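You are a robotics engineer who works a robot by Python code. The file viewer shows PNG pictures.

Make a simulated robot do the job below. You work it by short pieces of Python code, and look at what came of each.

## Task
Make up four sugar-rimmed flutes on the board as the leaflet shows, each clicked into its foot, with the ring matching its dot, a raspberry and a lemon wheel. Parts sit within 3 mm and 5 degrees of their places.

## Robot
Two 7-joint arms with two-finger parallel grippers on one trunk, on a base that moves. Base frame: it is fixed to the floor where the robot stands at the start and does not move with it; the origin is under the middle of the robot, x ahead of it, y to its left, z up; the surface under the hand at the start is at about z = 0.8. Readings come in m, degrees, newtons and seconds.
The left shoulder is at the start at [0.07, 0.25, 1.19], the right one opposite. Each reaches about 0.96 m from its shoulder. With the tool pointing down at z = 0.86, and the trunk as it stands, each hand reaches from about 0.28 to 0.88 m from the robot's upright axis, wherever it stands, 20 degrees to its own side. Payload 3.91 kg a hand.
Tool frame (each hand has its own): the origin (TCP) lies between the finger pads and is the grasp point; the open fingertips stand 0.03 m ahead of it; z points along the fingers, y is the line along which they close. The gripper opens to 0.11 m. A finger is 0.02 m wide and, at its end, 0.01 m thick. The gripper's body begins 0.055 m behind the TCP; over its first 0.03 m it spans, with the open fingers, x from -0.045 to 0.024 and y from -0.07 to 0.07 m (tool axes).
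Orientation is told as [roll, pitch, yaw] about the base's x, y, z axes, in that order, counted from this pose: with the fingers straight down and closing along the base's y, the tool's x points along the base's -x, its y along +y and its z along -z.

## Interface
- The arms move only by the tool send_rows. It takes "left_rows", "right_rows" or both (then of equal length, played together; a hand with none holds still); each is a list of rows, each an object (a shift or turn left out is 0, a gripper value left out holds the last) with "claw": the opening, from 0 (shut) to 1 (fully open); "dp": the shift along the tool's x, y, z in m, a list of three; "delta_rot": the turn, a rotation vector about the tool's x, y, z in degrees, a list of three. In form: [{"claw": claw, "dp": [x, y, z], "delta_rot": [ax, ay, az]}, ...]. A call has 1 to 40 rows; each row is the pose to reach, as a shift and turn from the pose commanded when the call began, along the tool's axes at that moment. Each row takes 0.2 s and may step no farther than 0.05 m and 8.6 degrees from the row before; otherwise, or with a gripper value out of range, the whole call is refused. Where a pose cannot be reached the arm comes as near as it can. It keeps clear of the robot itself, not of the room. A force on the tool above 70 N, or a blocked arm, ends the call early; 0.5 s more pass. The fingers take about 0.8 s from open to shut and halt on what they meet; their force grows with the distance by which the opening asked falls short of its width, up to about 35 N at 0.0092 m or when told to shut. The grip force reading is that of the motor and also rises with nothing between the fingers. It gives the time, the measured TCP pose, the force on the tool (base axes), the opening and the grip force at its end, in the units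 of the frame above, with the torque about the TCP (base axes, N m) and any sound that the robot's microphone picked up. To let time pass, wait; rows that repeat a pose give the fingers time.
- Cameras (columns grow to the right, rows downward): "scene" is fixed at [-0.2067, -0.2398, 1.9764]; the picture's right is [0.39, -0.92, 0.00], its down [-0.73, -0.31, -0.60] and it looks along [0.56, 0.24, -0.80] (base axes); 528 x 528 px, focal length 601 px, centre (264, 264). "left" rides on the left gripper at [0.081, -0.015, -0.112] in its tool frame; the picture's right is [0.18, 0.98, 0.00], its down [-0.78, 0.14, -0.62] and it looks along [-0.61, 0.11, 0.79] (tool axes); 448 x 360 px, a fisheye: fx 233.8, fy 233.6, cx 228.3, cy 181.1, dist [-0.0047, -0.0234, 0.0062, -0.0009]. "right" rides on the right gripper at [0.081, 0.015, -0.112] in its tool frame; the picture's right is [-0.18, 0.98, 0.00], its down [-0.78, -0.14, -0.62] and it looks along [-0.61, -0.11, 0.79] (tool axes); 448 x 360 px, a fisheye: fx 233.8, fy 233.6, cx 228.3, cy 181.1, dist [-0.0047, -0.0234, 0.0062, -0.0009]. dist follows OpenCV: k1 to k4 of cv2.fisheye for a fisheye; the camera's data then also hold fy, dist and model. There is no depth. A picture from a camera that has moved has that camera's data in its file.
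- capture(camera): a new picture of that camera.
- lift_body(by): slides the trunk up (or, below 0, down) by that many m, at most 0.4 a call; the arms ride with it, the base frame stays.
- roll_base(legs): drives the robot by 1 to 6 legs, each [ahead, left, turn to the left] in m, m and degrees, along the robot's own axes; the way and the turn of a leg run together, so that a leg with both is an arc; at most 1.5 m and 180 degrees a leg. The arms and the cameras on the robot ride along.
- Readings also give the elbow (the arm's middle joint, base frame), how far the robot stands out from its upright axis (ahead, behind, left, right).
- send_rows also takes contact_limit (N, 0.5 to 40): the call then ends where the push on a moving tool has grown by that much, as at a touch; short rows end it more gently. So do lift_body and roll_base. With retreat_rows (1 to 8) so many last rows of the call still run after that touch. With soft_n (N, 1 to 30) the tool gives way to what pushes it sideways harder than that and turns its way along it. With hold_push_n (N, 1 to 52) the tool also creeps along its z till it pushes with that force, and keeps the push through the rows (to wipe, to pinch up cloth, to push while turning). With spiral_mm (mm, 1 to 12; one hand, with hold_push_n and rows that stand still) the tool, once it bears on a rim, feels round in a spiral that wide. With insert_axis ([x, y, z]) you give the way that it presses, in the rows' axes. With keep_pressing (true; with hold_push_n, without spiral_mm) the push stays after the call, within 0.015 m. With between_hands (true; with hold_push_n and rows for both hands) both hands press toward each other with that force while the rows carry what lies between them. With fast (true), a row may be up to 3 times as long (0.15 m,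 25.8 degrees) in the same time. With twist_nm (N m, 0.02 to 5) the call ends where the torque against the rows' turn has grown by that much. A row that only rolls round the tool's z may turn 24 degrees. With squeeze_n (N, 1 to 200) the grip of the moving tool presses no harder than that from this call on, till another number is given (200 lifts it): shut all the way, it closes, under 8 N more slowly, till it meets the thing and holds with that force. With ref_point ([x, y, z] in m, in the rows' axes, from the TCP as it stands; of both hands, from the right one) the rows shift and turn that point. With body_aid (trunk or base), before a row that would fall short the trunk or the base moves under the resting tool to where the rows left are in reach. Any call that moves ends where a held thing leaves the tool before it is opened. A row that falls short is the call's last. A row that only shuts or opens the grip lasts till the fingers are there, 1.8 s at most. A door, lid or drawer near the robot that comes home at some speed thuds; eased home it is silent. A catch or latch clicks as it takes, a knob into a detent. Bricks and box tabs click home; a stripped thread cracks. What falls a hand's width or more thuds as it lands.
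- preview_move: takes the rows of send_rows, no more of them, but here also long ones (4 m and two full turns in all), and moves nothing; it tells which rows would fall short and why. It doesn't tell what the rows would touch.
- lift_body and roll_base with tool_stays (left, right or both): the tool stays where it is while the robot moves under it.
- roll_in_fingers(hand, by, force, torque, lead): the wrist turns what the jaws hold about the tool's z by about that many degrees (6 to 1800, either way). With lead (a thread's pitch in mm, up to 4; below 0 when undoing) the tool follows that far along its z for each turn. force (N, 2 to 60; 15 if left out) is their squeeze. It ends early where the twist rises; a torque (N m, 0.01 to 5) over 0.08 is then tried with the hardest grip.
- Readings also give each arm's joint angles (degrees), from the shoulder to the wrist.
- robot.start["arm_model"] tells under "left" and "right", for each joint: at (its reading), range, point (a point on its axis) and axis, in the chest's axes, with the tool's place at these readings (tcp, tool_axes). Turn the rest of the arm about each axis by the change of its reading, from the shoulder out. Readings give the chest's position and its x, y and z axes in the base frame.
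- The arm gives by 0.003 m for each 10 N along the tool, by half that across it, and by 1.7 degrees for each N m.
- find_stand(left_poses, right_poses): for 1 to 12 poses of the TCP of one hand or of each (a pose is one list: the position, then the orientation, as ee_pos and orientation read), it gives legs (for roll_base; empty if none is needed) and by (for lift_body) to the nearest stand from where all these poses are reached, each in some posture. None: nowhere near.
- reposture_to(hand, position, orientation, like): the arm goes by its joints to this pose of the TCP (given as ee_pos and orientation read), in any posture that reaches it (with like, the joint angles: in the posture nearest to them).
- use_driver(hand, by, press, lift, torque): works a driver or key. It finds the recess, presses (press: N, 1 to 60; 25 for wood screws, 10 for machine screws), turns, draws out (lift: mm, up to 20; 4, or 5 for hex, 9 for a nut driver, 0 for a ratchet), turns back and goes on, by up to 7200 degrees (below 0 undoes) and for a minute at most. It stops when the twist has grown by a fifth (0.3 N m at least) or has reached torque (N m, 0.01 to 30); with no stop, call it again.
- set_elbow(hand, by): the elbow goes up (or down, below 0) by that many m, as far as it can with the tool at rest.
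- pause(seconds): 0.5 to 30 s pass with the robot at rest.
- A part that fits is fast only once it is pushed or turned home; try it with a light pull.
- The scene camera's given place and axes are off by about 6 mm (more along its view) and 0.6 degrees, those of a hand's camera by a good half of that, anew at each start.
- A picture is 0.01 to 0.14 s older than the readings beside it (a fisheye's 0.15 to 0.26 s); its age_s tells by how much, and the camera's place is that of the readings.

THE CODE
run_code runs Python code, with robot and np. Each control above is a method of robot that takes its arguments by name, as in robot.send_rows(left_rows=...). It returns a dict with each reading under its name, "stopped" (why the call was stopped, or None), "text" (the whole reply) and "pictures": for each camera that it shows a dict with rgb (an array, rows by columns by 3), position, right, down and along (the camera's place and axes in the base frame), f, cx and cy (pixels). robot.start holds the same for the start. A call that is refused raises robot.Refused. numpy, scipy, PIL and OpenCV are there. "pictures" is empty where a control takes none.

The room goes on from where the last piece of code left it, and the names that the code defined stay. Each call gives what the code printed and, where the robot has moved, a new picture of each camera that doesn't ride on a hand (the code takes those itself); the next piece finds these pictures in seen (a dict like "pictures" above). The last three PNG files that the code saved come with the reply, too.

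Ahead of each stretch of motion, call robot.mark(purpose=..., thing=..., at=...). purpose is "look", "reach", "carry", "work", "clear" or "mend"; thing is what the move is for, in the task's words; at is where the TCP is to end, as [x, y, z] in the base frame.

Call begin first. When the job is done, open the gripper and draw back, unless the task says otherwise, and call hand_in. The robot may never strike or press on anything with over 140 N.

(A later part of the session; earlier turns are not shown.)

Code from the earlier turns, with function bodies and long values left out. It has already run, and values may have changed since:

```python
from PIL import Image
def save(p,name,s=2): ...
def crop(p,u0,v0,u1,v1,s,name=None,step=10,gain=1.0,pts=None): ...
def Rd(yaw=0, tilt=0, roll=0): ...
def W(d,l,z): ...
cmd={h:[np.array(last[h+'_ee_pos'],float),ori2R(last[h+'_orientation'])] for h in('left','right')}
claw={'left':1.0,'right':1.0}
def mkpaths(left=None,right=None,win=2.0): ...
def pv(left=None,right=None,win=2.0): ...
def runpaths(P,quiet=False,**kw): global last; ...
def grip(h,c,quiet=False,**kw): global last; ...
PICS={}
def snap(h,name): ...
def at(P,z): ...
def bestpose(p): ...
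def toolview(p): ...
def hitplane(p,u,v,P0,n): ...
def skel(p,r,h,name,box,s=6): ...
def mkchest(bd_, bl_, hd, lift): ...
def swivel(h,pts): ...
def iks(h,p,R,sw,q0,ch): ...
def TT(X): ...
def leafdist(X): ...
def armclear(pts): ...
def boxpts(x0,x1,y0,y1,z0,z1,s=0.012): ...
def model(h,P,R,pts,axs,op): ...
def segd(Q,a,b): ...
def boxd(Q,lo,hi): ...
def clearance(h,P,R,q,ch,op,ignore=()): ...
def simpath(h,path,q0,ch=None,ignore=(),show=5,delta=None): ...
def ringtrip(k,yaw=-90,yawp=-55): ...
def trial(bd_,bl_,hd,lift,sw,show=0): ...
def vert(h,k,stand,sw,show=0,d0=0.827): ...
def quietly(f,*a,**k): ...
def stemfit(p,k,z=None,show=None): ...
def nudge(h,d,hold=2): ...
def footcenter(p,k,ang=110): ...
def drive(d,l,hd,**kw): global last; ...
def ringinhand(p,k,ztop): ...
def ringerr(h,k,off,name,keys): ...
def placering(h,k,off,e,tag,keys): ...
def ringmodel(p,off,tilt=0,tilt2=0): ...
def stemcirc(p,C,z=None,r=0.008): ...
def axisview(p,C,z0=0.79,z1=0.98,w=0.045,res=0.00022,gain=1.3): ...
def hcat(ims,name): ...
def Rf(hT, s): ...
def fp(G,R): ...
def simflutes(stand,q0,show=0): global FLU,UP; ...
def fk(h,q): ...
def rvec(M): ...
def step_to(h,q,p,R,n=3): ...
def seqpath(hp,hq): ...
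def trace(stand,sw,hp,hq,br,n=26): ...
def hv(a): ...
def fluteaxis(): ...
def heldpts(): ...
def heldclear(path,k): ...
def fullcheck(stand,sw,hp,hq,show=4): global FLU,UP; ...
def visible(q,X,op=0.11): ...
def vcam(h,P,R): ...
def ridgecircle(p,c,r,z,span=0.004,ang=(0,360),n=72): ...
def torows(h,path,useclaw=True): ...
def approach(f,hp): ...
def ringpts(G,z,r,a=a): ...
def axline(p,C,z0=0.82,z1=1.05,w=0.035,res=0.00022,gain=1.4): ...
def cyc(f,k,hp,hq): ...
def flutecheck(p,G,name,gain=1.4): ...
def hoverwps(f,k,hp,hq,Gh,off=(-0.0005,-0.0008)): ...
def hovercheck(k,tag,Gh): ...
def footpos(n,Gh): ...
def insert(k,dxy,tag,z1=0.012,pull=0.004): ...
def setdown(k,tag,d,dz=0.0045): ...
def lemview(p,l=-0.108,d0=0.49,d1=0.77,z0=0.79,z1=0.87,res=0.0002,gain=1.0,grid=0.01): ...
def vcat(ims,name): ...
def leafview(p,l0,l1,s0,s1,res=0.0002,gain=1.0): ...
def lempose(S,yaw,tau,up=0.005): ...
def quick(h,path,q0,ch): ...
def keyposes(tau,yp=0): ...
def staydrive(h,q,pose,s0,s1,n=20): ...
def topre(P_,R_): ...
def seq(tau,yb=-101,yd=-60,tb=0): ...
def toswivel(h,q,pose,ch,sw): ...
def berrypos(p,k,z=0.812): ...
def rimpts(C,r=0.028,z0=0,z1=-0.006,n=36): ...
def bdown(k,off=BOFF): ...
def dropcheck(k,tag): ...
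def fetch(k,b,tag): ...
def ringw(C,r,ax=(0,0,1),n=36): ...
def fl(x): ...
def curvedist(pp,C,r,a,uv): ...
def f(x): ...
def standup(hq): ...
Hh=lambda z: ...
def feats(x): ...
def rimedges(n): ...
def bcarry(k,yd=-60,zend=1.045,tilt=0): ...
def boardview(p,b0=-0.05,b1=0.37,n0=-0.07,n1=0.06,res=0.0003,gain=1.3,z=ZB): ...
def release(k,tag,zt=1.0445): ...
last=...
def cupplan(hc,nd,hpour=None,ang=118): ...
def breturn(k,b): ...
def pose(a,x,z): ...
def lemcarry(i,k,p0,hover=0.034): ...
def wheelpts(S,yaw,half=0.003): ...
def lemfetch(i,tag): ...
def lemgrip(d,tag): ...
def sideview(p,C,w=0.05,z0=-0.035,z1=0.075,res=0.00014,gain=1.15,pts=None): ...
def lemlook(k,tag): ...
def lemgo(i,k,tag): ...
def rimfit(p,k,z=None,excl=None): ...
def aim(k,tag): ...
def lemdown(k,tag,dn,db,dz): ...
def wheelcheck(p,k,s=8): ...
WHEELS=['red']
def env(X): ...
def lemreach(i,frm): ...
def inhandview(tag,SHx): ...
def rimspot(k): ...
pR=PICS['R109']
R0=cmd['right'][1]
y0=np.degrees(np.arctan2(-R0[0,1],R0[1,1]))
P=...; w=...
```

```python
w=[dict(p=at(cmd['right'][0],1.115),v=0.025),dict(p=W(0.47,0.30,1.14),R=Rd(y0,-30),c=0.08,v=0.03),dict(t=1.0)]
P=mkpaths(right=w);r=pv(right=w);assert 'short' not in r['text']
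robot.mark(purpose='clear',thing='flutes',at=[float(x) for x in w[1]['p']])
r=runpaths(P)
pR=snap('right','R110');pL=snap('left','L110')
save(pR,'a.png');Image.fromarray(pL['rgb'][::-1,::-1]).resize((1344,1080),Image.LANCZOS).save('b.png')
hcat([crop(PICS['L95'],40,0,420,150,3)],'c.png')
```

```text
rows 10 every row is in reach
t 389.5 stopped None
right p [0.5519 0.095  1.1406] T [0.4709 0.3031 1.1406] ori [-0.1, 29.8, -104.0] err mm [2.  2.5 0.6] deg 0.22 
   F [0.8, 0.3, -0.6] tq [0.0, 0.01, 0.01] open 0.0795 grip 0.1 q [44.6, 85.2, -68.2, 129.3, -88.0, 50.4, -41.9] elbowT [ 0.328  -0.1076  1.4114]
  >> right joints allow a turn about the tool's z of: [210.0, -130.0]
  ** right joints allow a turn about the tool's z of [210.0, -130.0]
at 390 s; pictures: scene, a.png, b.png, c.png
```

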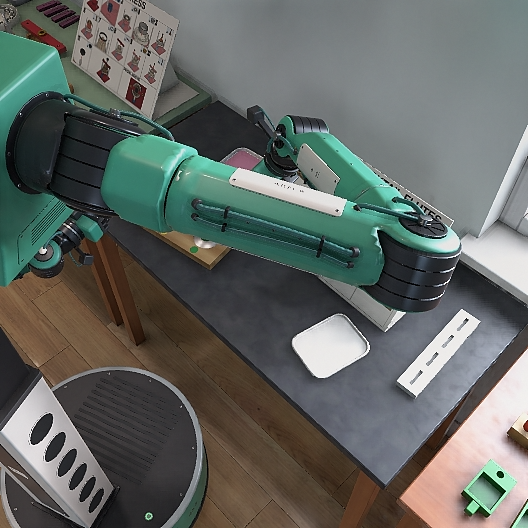

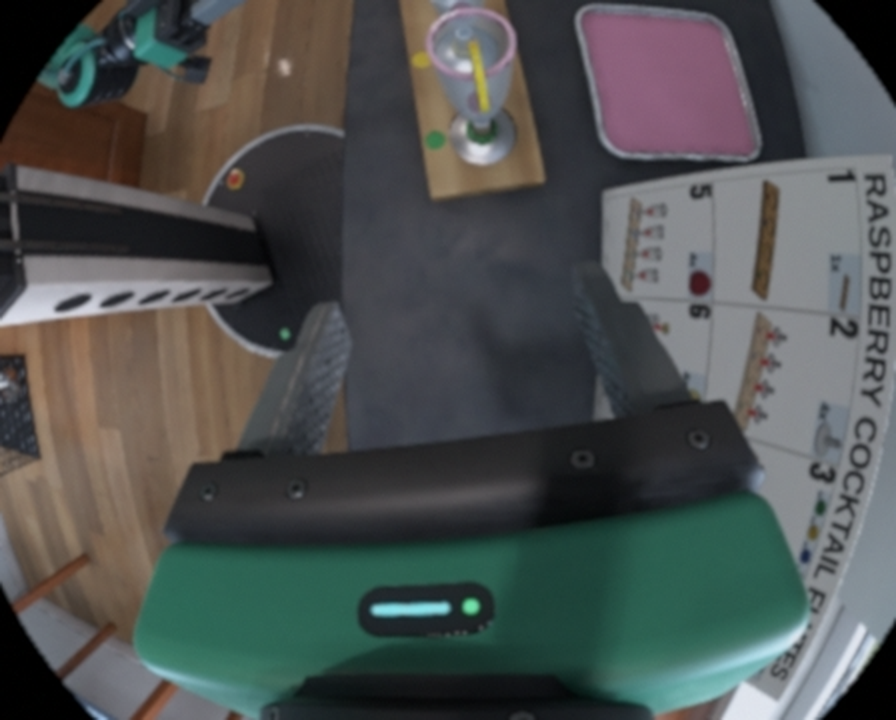

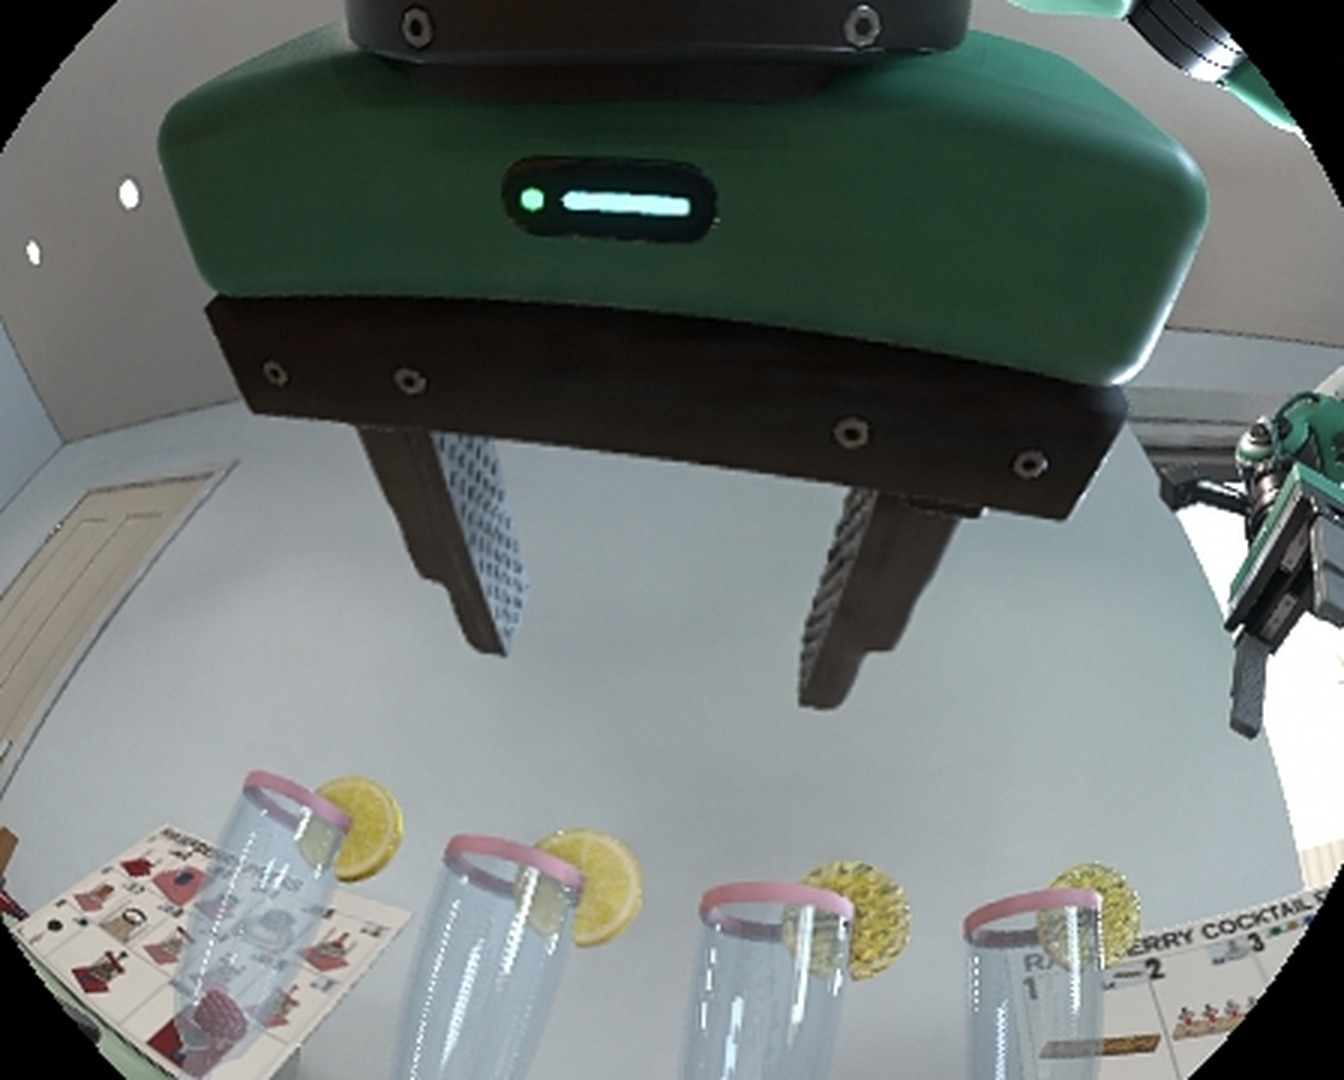

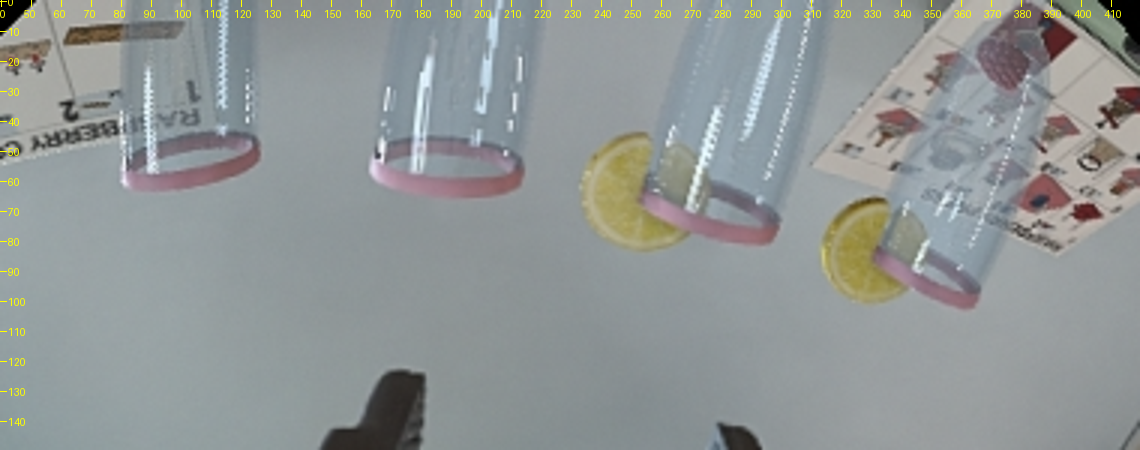

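```python
a=PICS['L95']['rgb'].astype(float);b=PICS['L110']['rgb'].astype(float)
def pinkc(im,u0,u1,v0,v1):
    s=im[v0:v1,u0:u1];m=np.clip((s[...,0]-s[...,1])/(s.sum(2)/3)-0.12,0,None)*(s[...,2]>0.85*s[...,1]);vv,uu=np.mgrid[v0:v1,u0:u1];return np.round([(m*uu).sum()/m.sum(),(m*vv).sum()/m.sum()],1)
for k,box in dict(green=(104,130,46,66),yellow=(188,218,52,68),blue=(274,302,68,85),red=(345,369,90,106)).items(): print(k,pinkc(a,*box),pinkc(b,*box))
hcat([crop(PICS['R110'],190,0,290,110,7)],'a.png')
st=robot.start['pictures']['scene']
hcat([crop(st,260,120,480,400,4)],'b.png')
print(list(PICS.keys()))
```

```text
green [115.   55.6] [115.   55.7]
yellow [201.6  61.4] [201.3  61.4]
blue [286.6  77.2] [286.5  77.2]
red [355.6  97.8] [355.3  97.7]
['L0', 'R0', 'S0', 'L1', 'R1', 'S1', 'L2', 'R2', 'R2b', 'S2', 'R3', 'R3b', 'L2b', 'R4', 'L4', 'L5', 'R5', 'L6', 'R6', 'L7', 'R7', 'L8', 'R8', 'L9', 'R9', 'L10', 'R10', 'L11', 'L12', 'L13', 'L14', 'L15', 'L16', 'R10b', 'L17', 'S3', 'R11', 'L18', 'R12', 'L19', 'R13', 'R14', 'R15', 'R16', 'R17', 'L20', 'R20', 'L21', 'R21', 'L22', 'R22', 'L23', 'R23', 'L24', 'R24', 'L25', 'R25', 'L26', 'L27_0', 'L27_1', 'L27_2', 'L27_e', 'R25b', 'R26', 'R27_e', 'R28', 'R29', 'R30', 'R31', 'R32', 'R33', 'R34', 'R35', 'L35', 'R36', 'R37_0', 'R37_1', 'R38', 'R39', 'R40', 'S5', 'L41', 'L42', 'L43', 'R43', 'S6', 'L44', 'R44', 'L45', 'R45', 'S7', 'L46', 'R46', 'S8', 'L47', 'R47', 'S9', 'L48', 'R48', 'L49', 'R49', 'R50', 'L50', 'L51', 'L52', 'R52', 'S52', 'La52', 'Ra52', 'Lb52', 'Rb52', 'Lc52', 'Rc52', 'Rd52', 'Sd52', 'Ld52', 'L53', 'L54', 'L55', 'R55', 'S55', 'Li55', 'La55', 'Ra55', 'Sa55', 'Lb55', 'Rb55', 'Sb55', 'Lc55', 'Rd55', 'Sd55', 'Ld55', 'L56', 'L57', 'L58', 'R58', 'S58', 'Li58', 'La58', 'Ra58', 'Sa58', 'Lb58', 'Rb58', 'Sb58', 'Lc58', 'Rd58', 'Sd58',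 'Ld58', 'R60', 'L60', 'R61', 'L61', 'R62', 'R63', 'R64', 'L64', 'Rr64', 'Lr64', 'R65', 'L65', 'S66', 'L66', 'R66', 'L67', 'L68', 'L69', 'L70', 'L71', 'S71', 'L72', 'R73', 'L73', 'L74', 'R74', 'Lr074', 'Lr174', 'Lr274', 'Rr74', 'Lw0', 'Lw1', 'Lw2', 'Lw3', 'L75', 'L76', 'R76', 'L77', 'R77', 'L78', 'L79', 'L80', 'R81', 'L81', 'R82', 'L82', 'L83', 'R83', 'R84', 'L84', 'Lr084', 'Lr184', 'Lr284', 'Rr84', 'R85', 'L85', 'R86', 'R87', 'L87', 'R88', 'L88', 'R89', 'L89', 'R90', 'L90', 'R91', 'R92', 'L92', 'R93', 'L93', 'R94', 'L94', 'R95', 'L95', 'R96', 'R97', 'L97', 'R98', 'L98', 'L98b', 'R99', 'R100', 'L100', 'R101', 'L101', 'R102', 'R103', 'L103', 'R104', 'L104', 'R105', 'L105', 'R106', 'L106', 'R107', 'L107', 'R108', 'L108', 'R109', 'L109', 'R110', 'L110']
at 390 s; pictures: a.png, b.png
```

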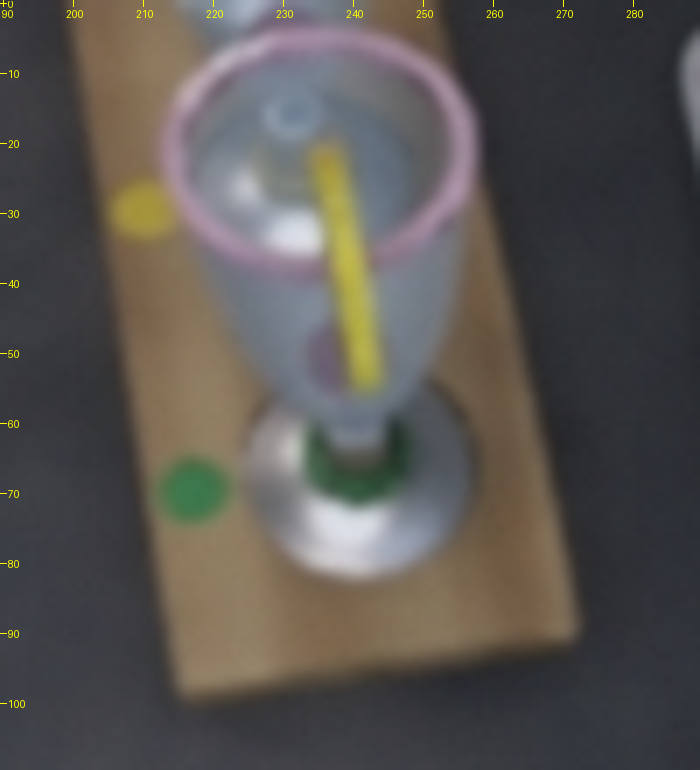

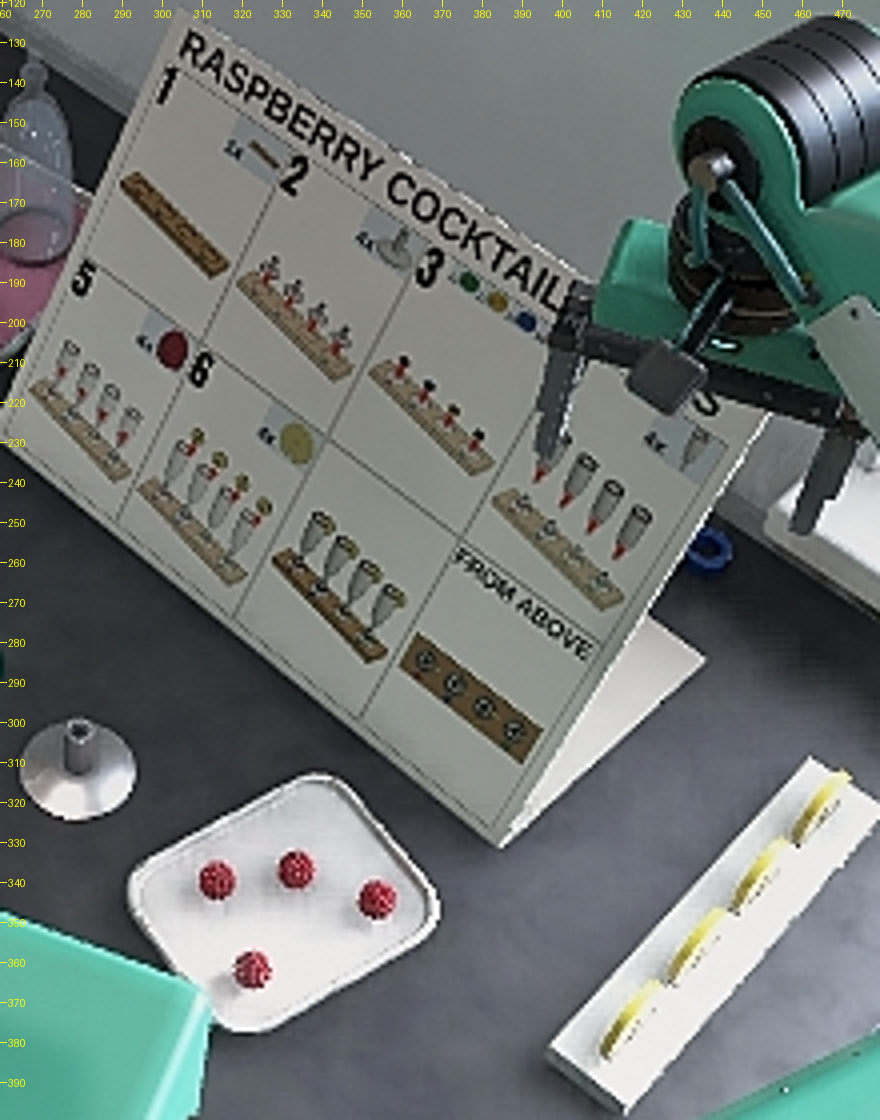

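Request:
hand_in()

```text
Handed in.
```

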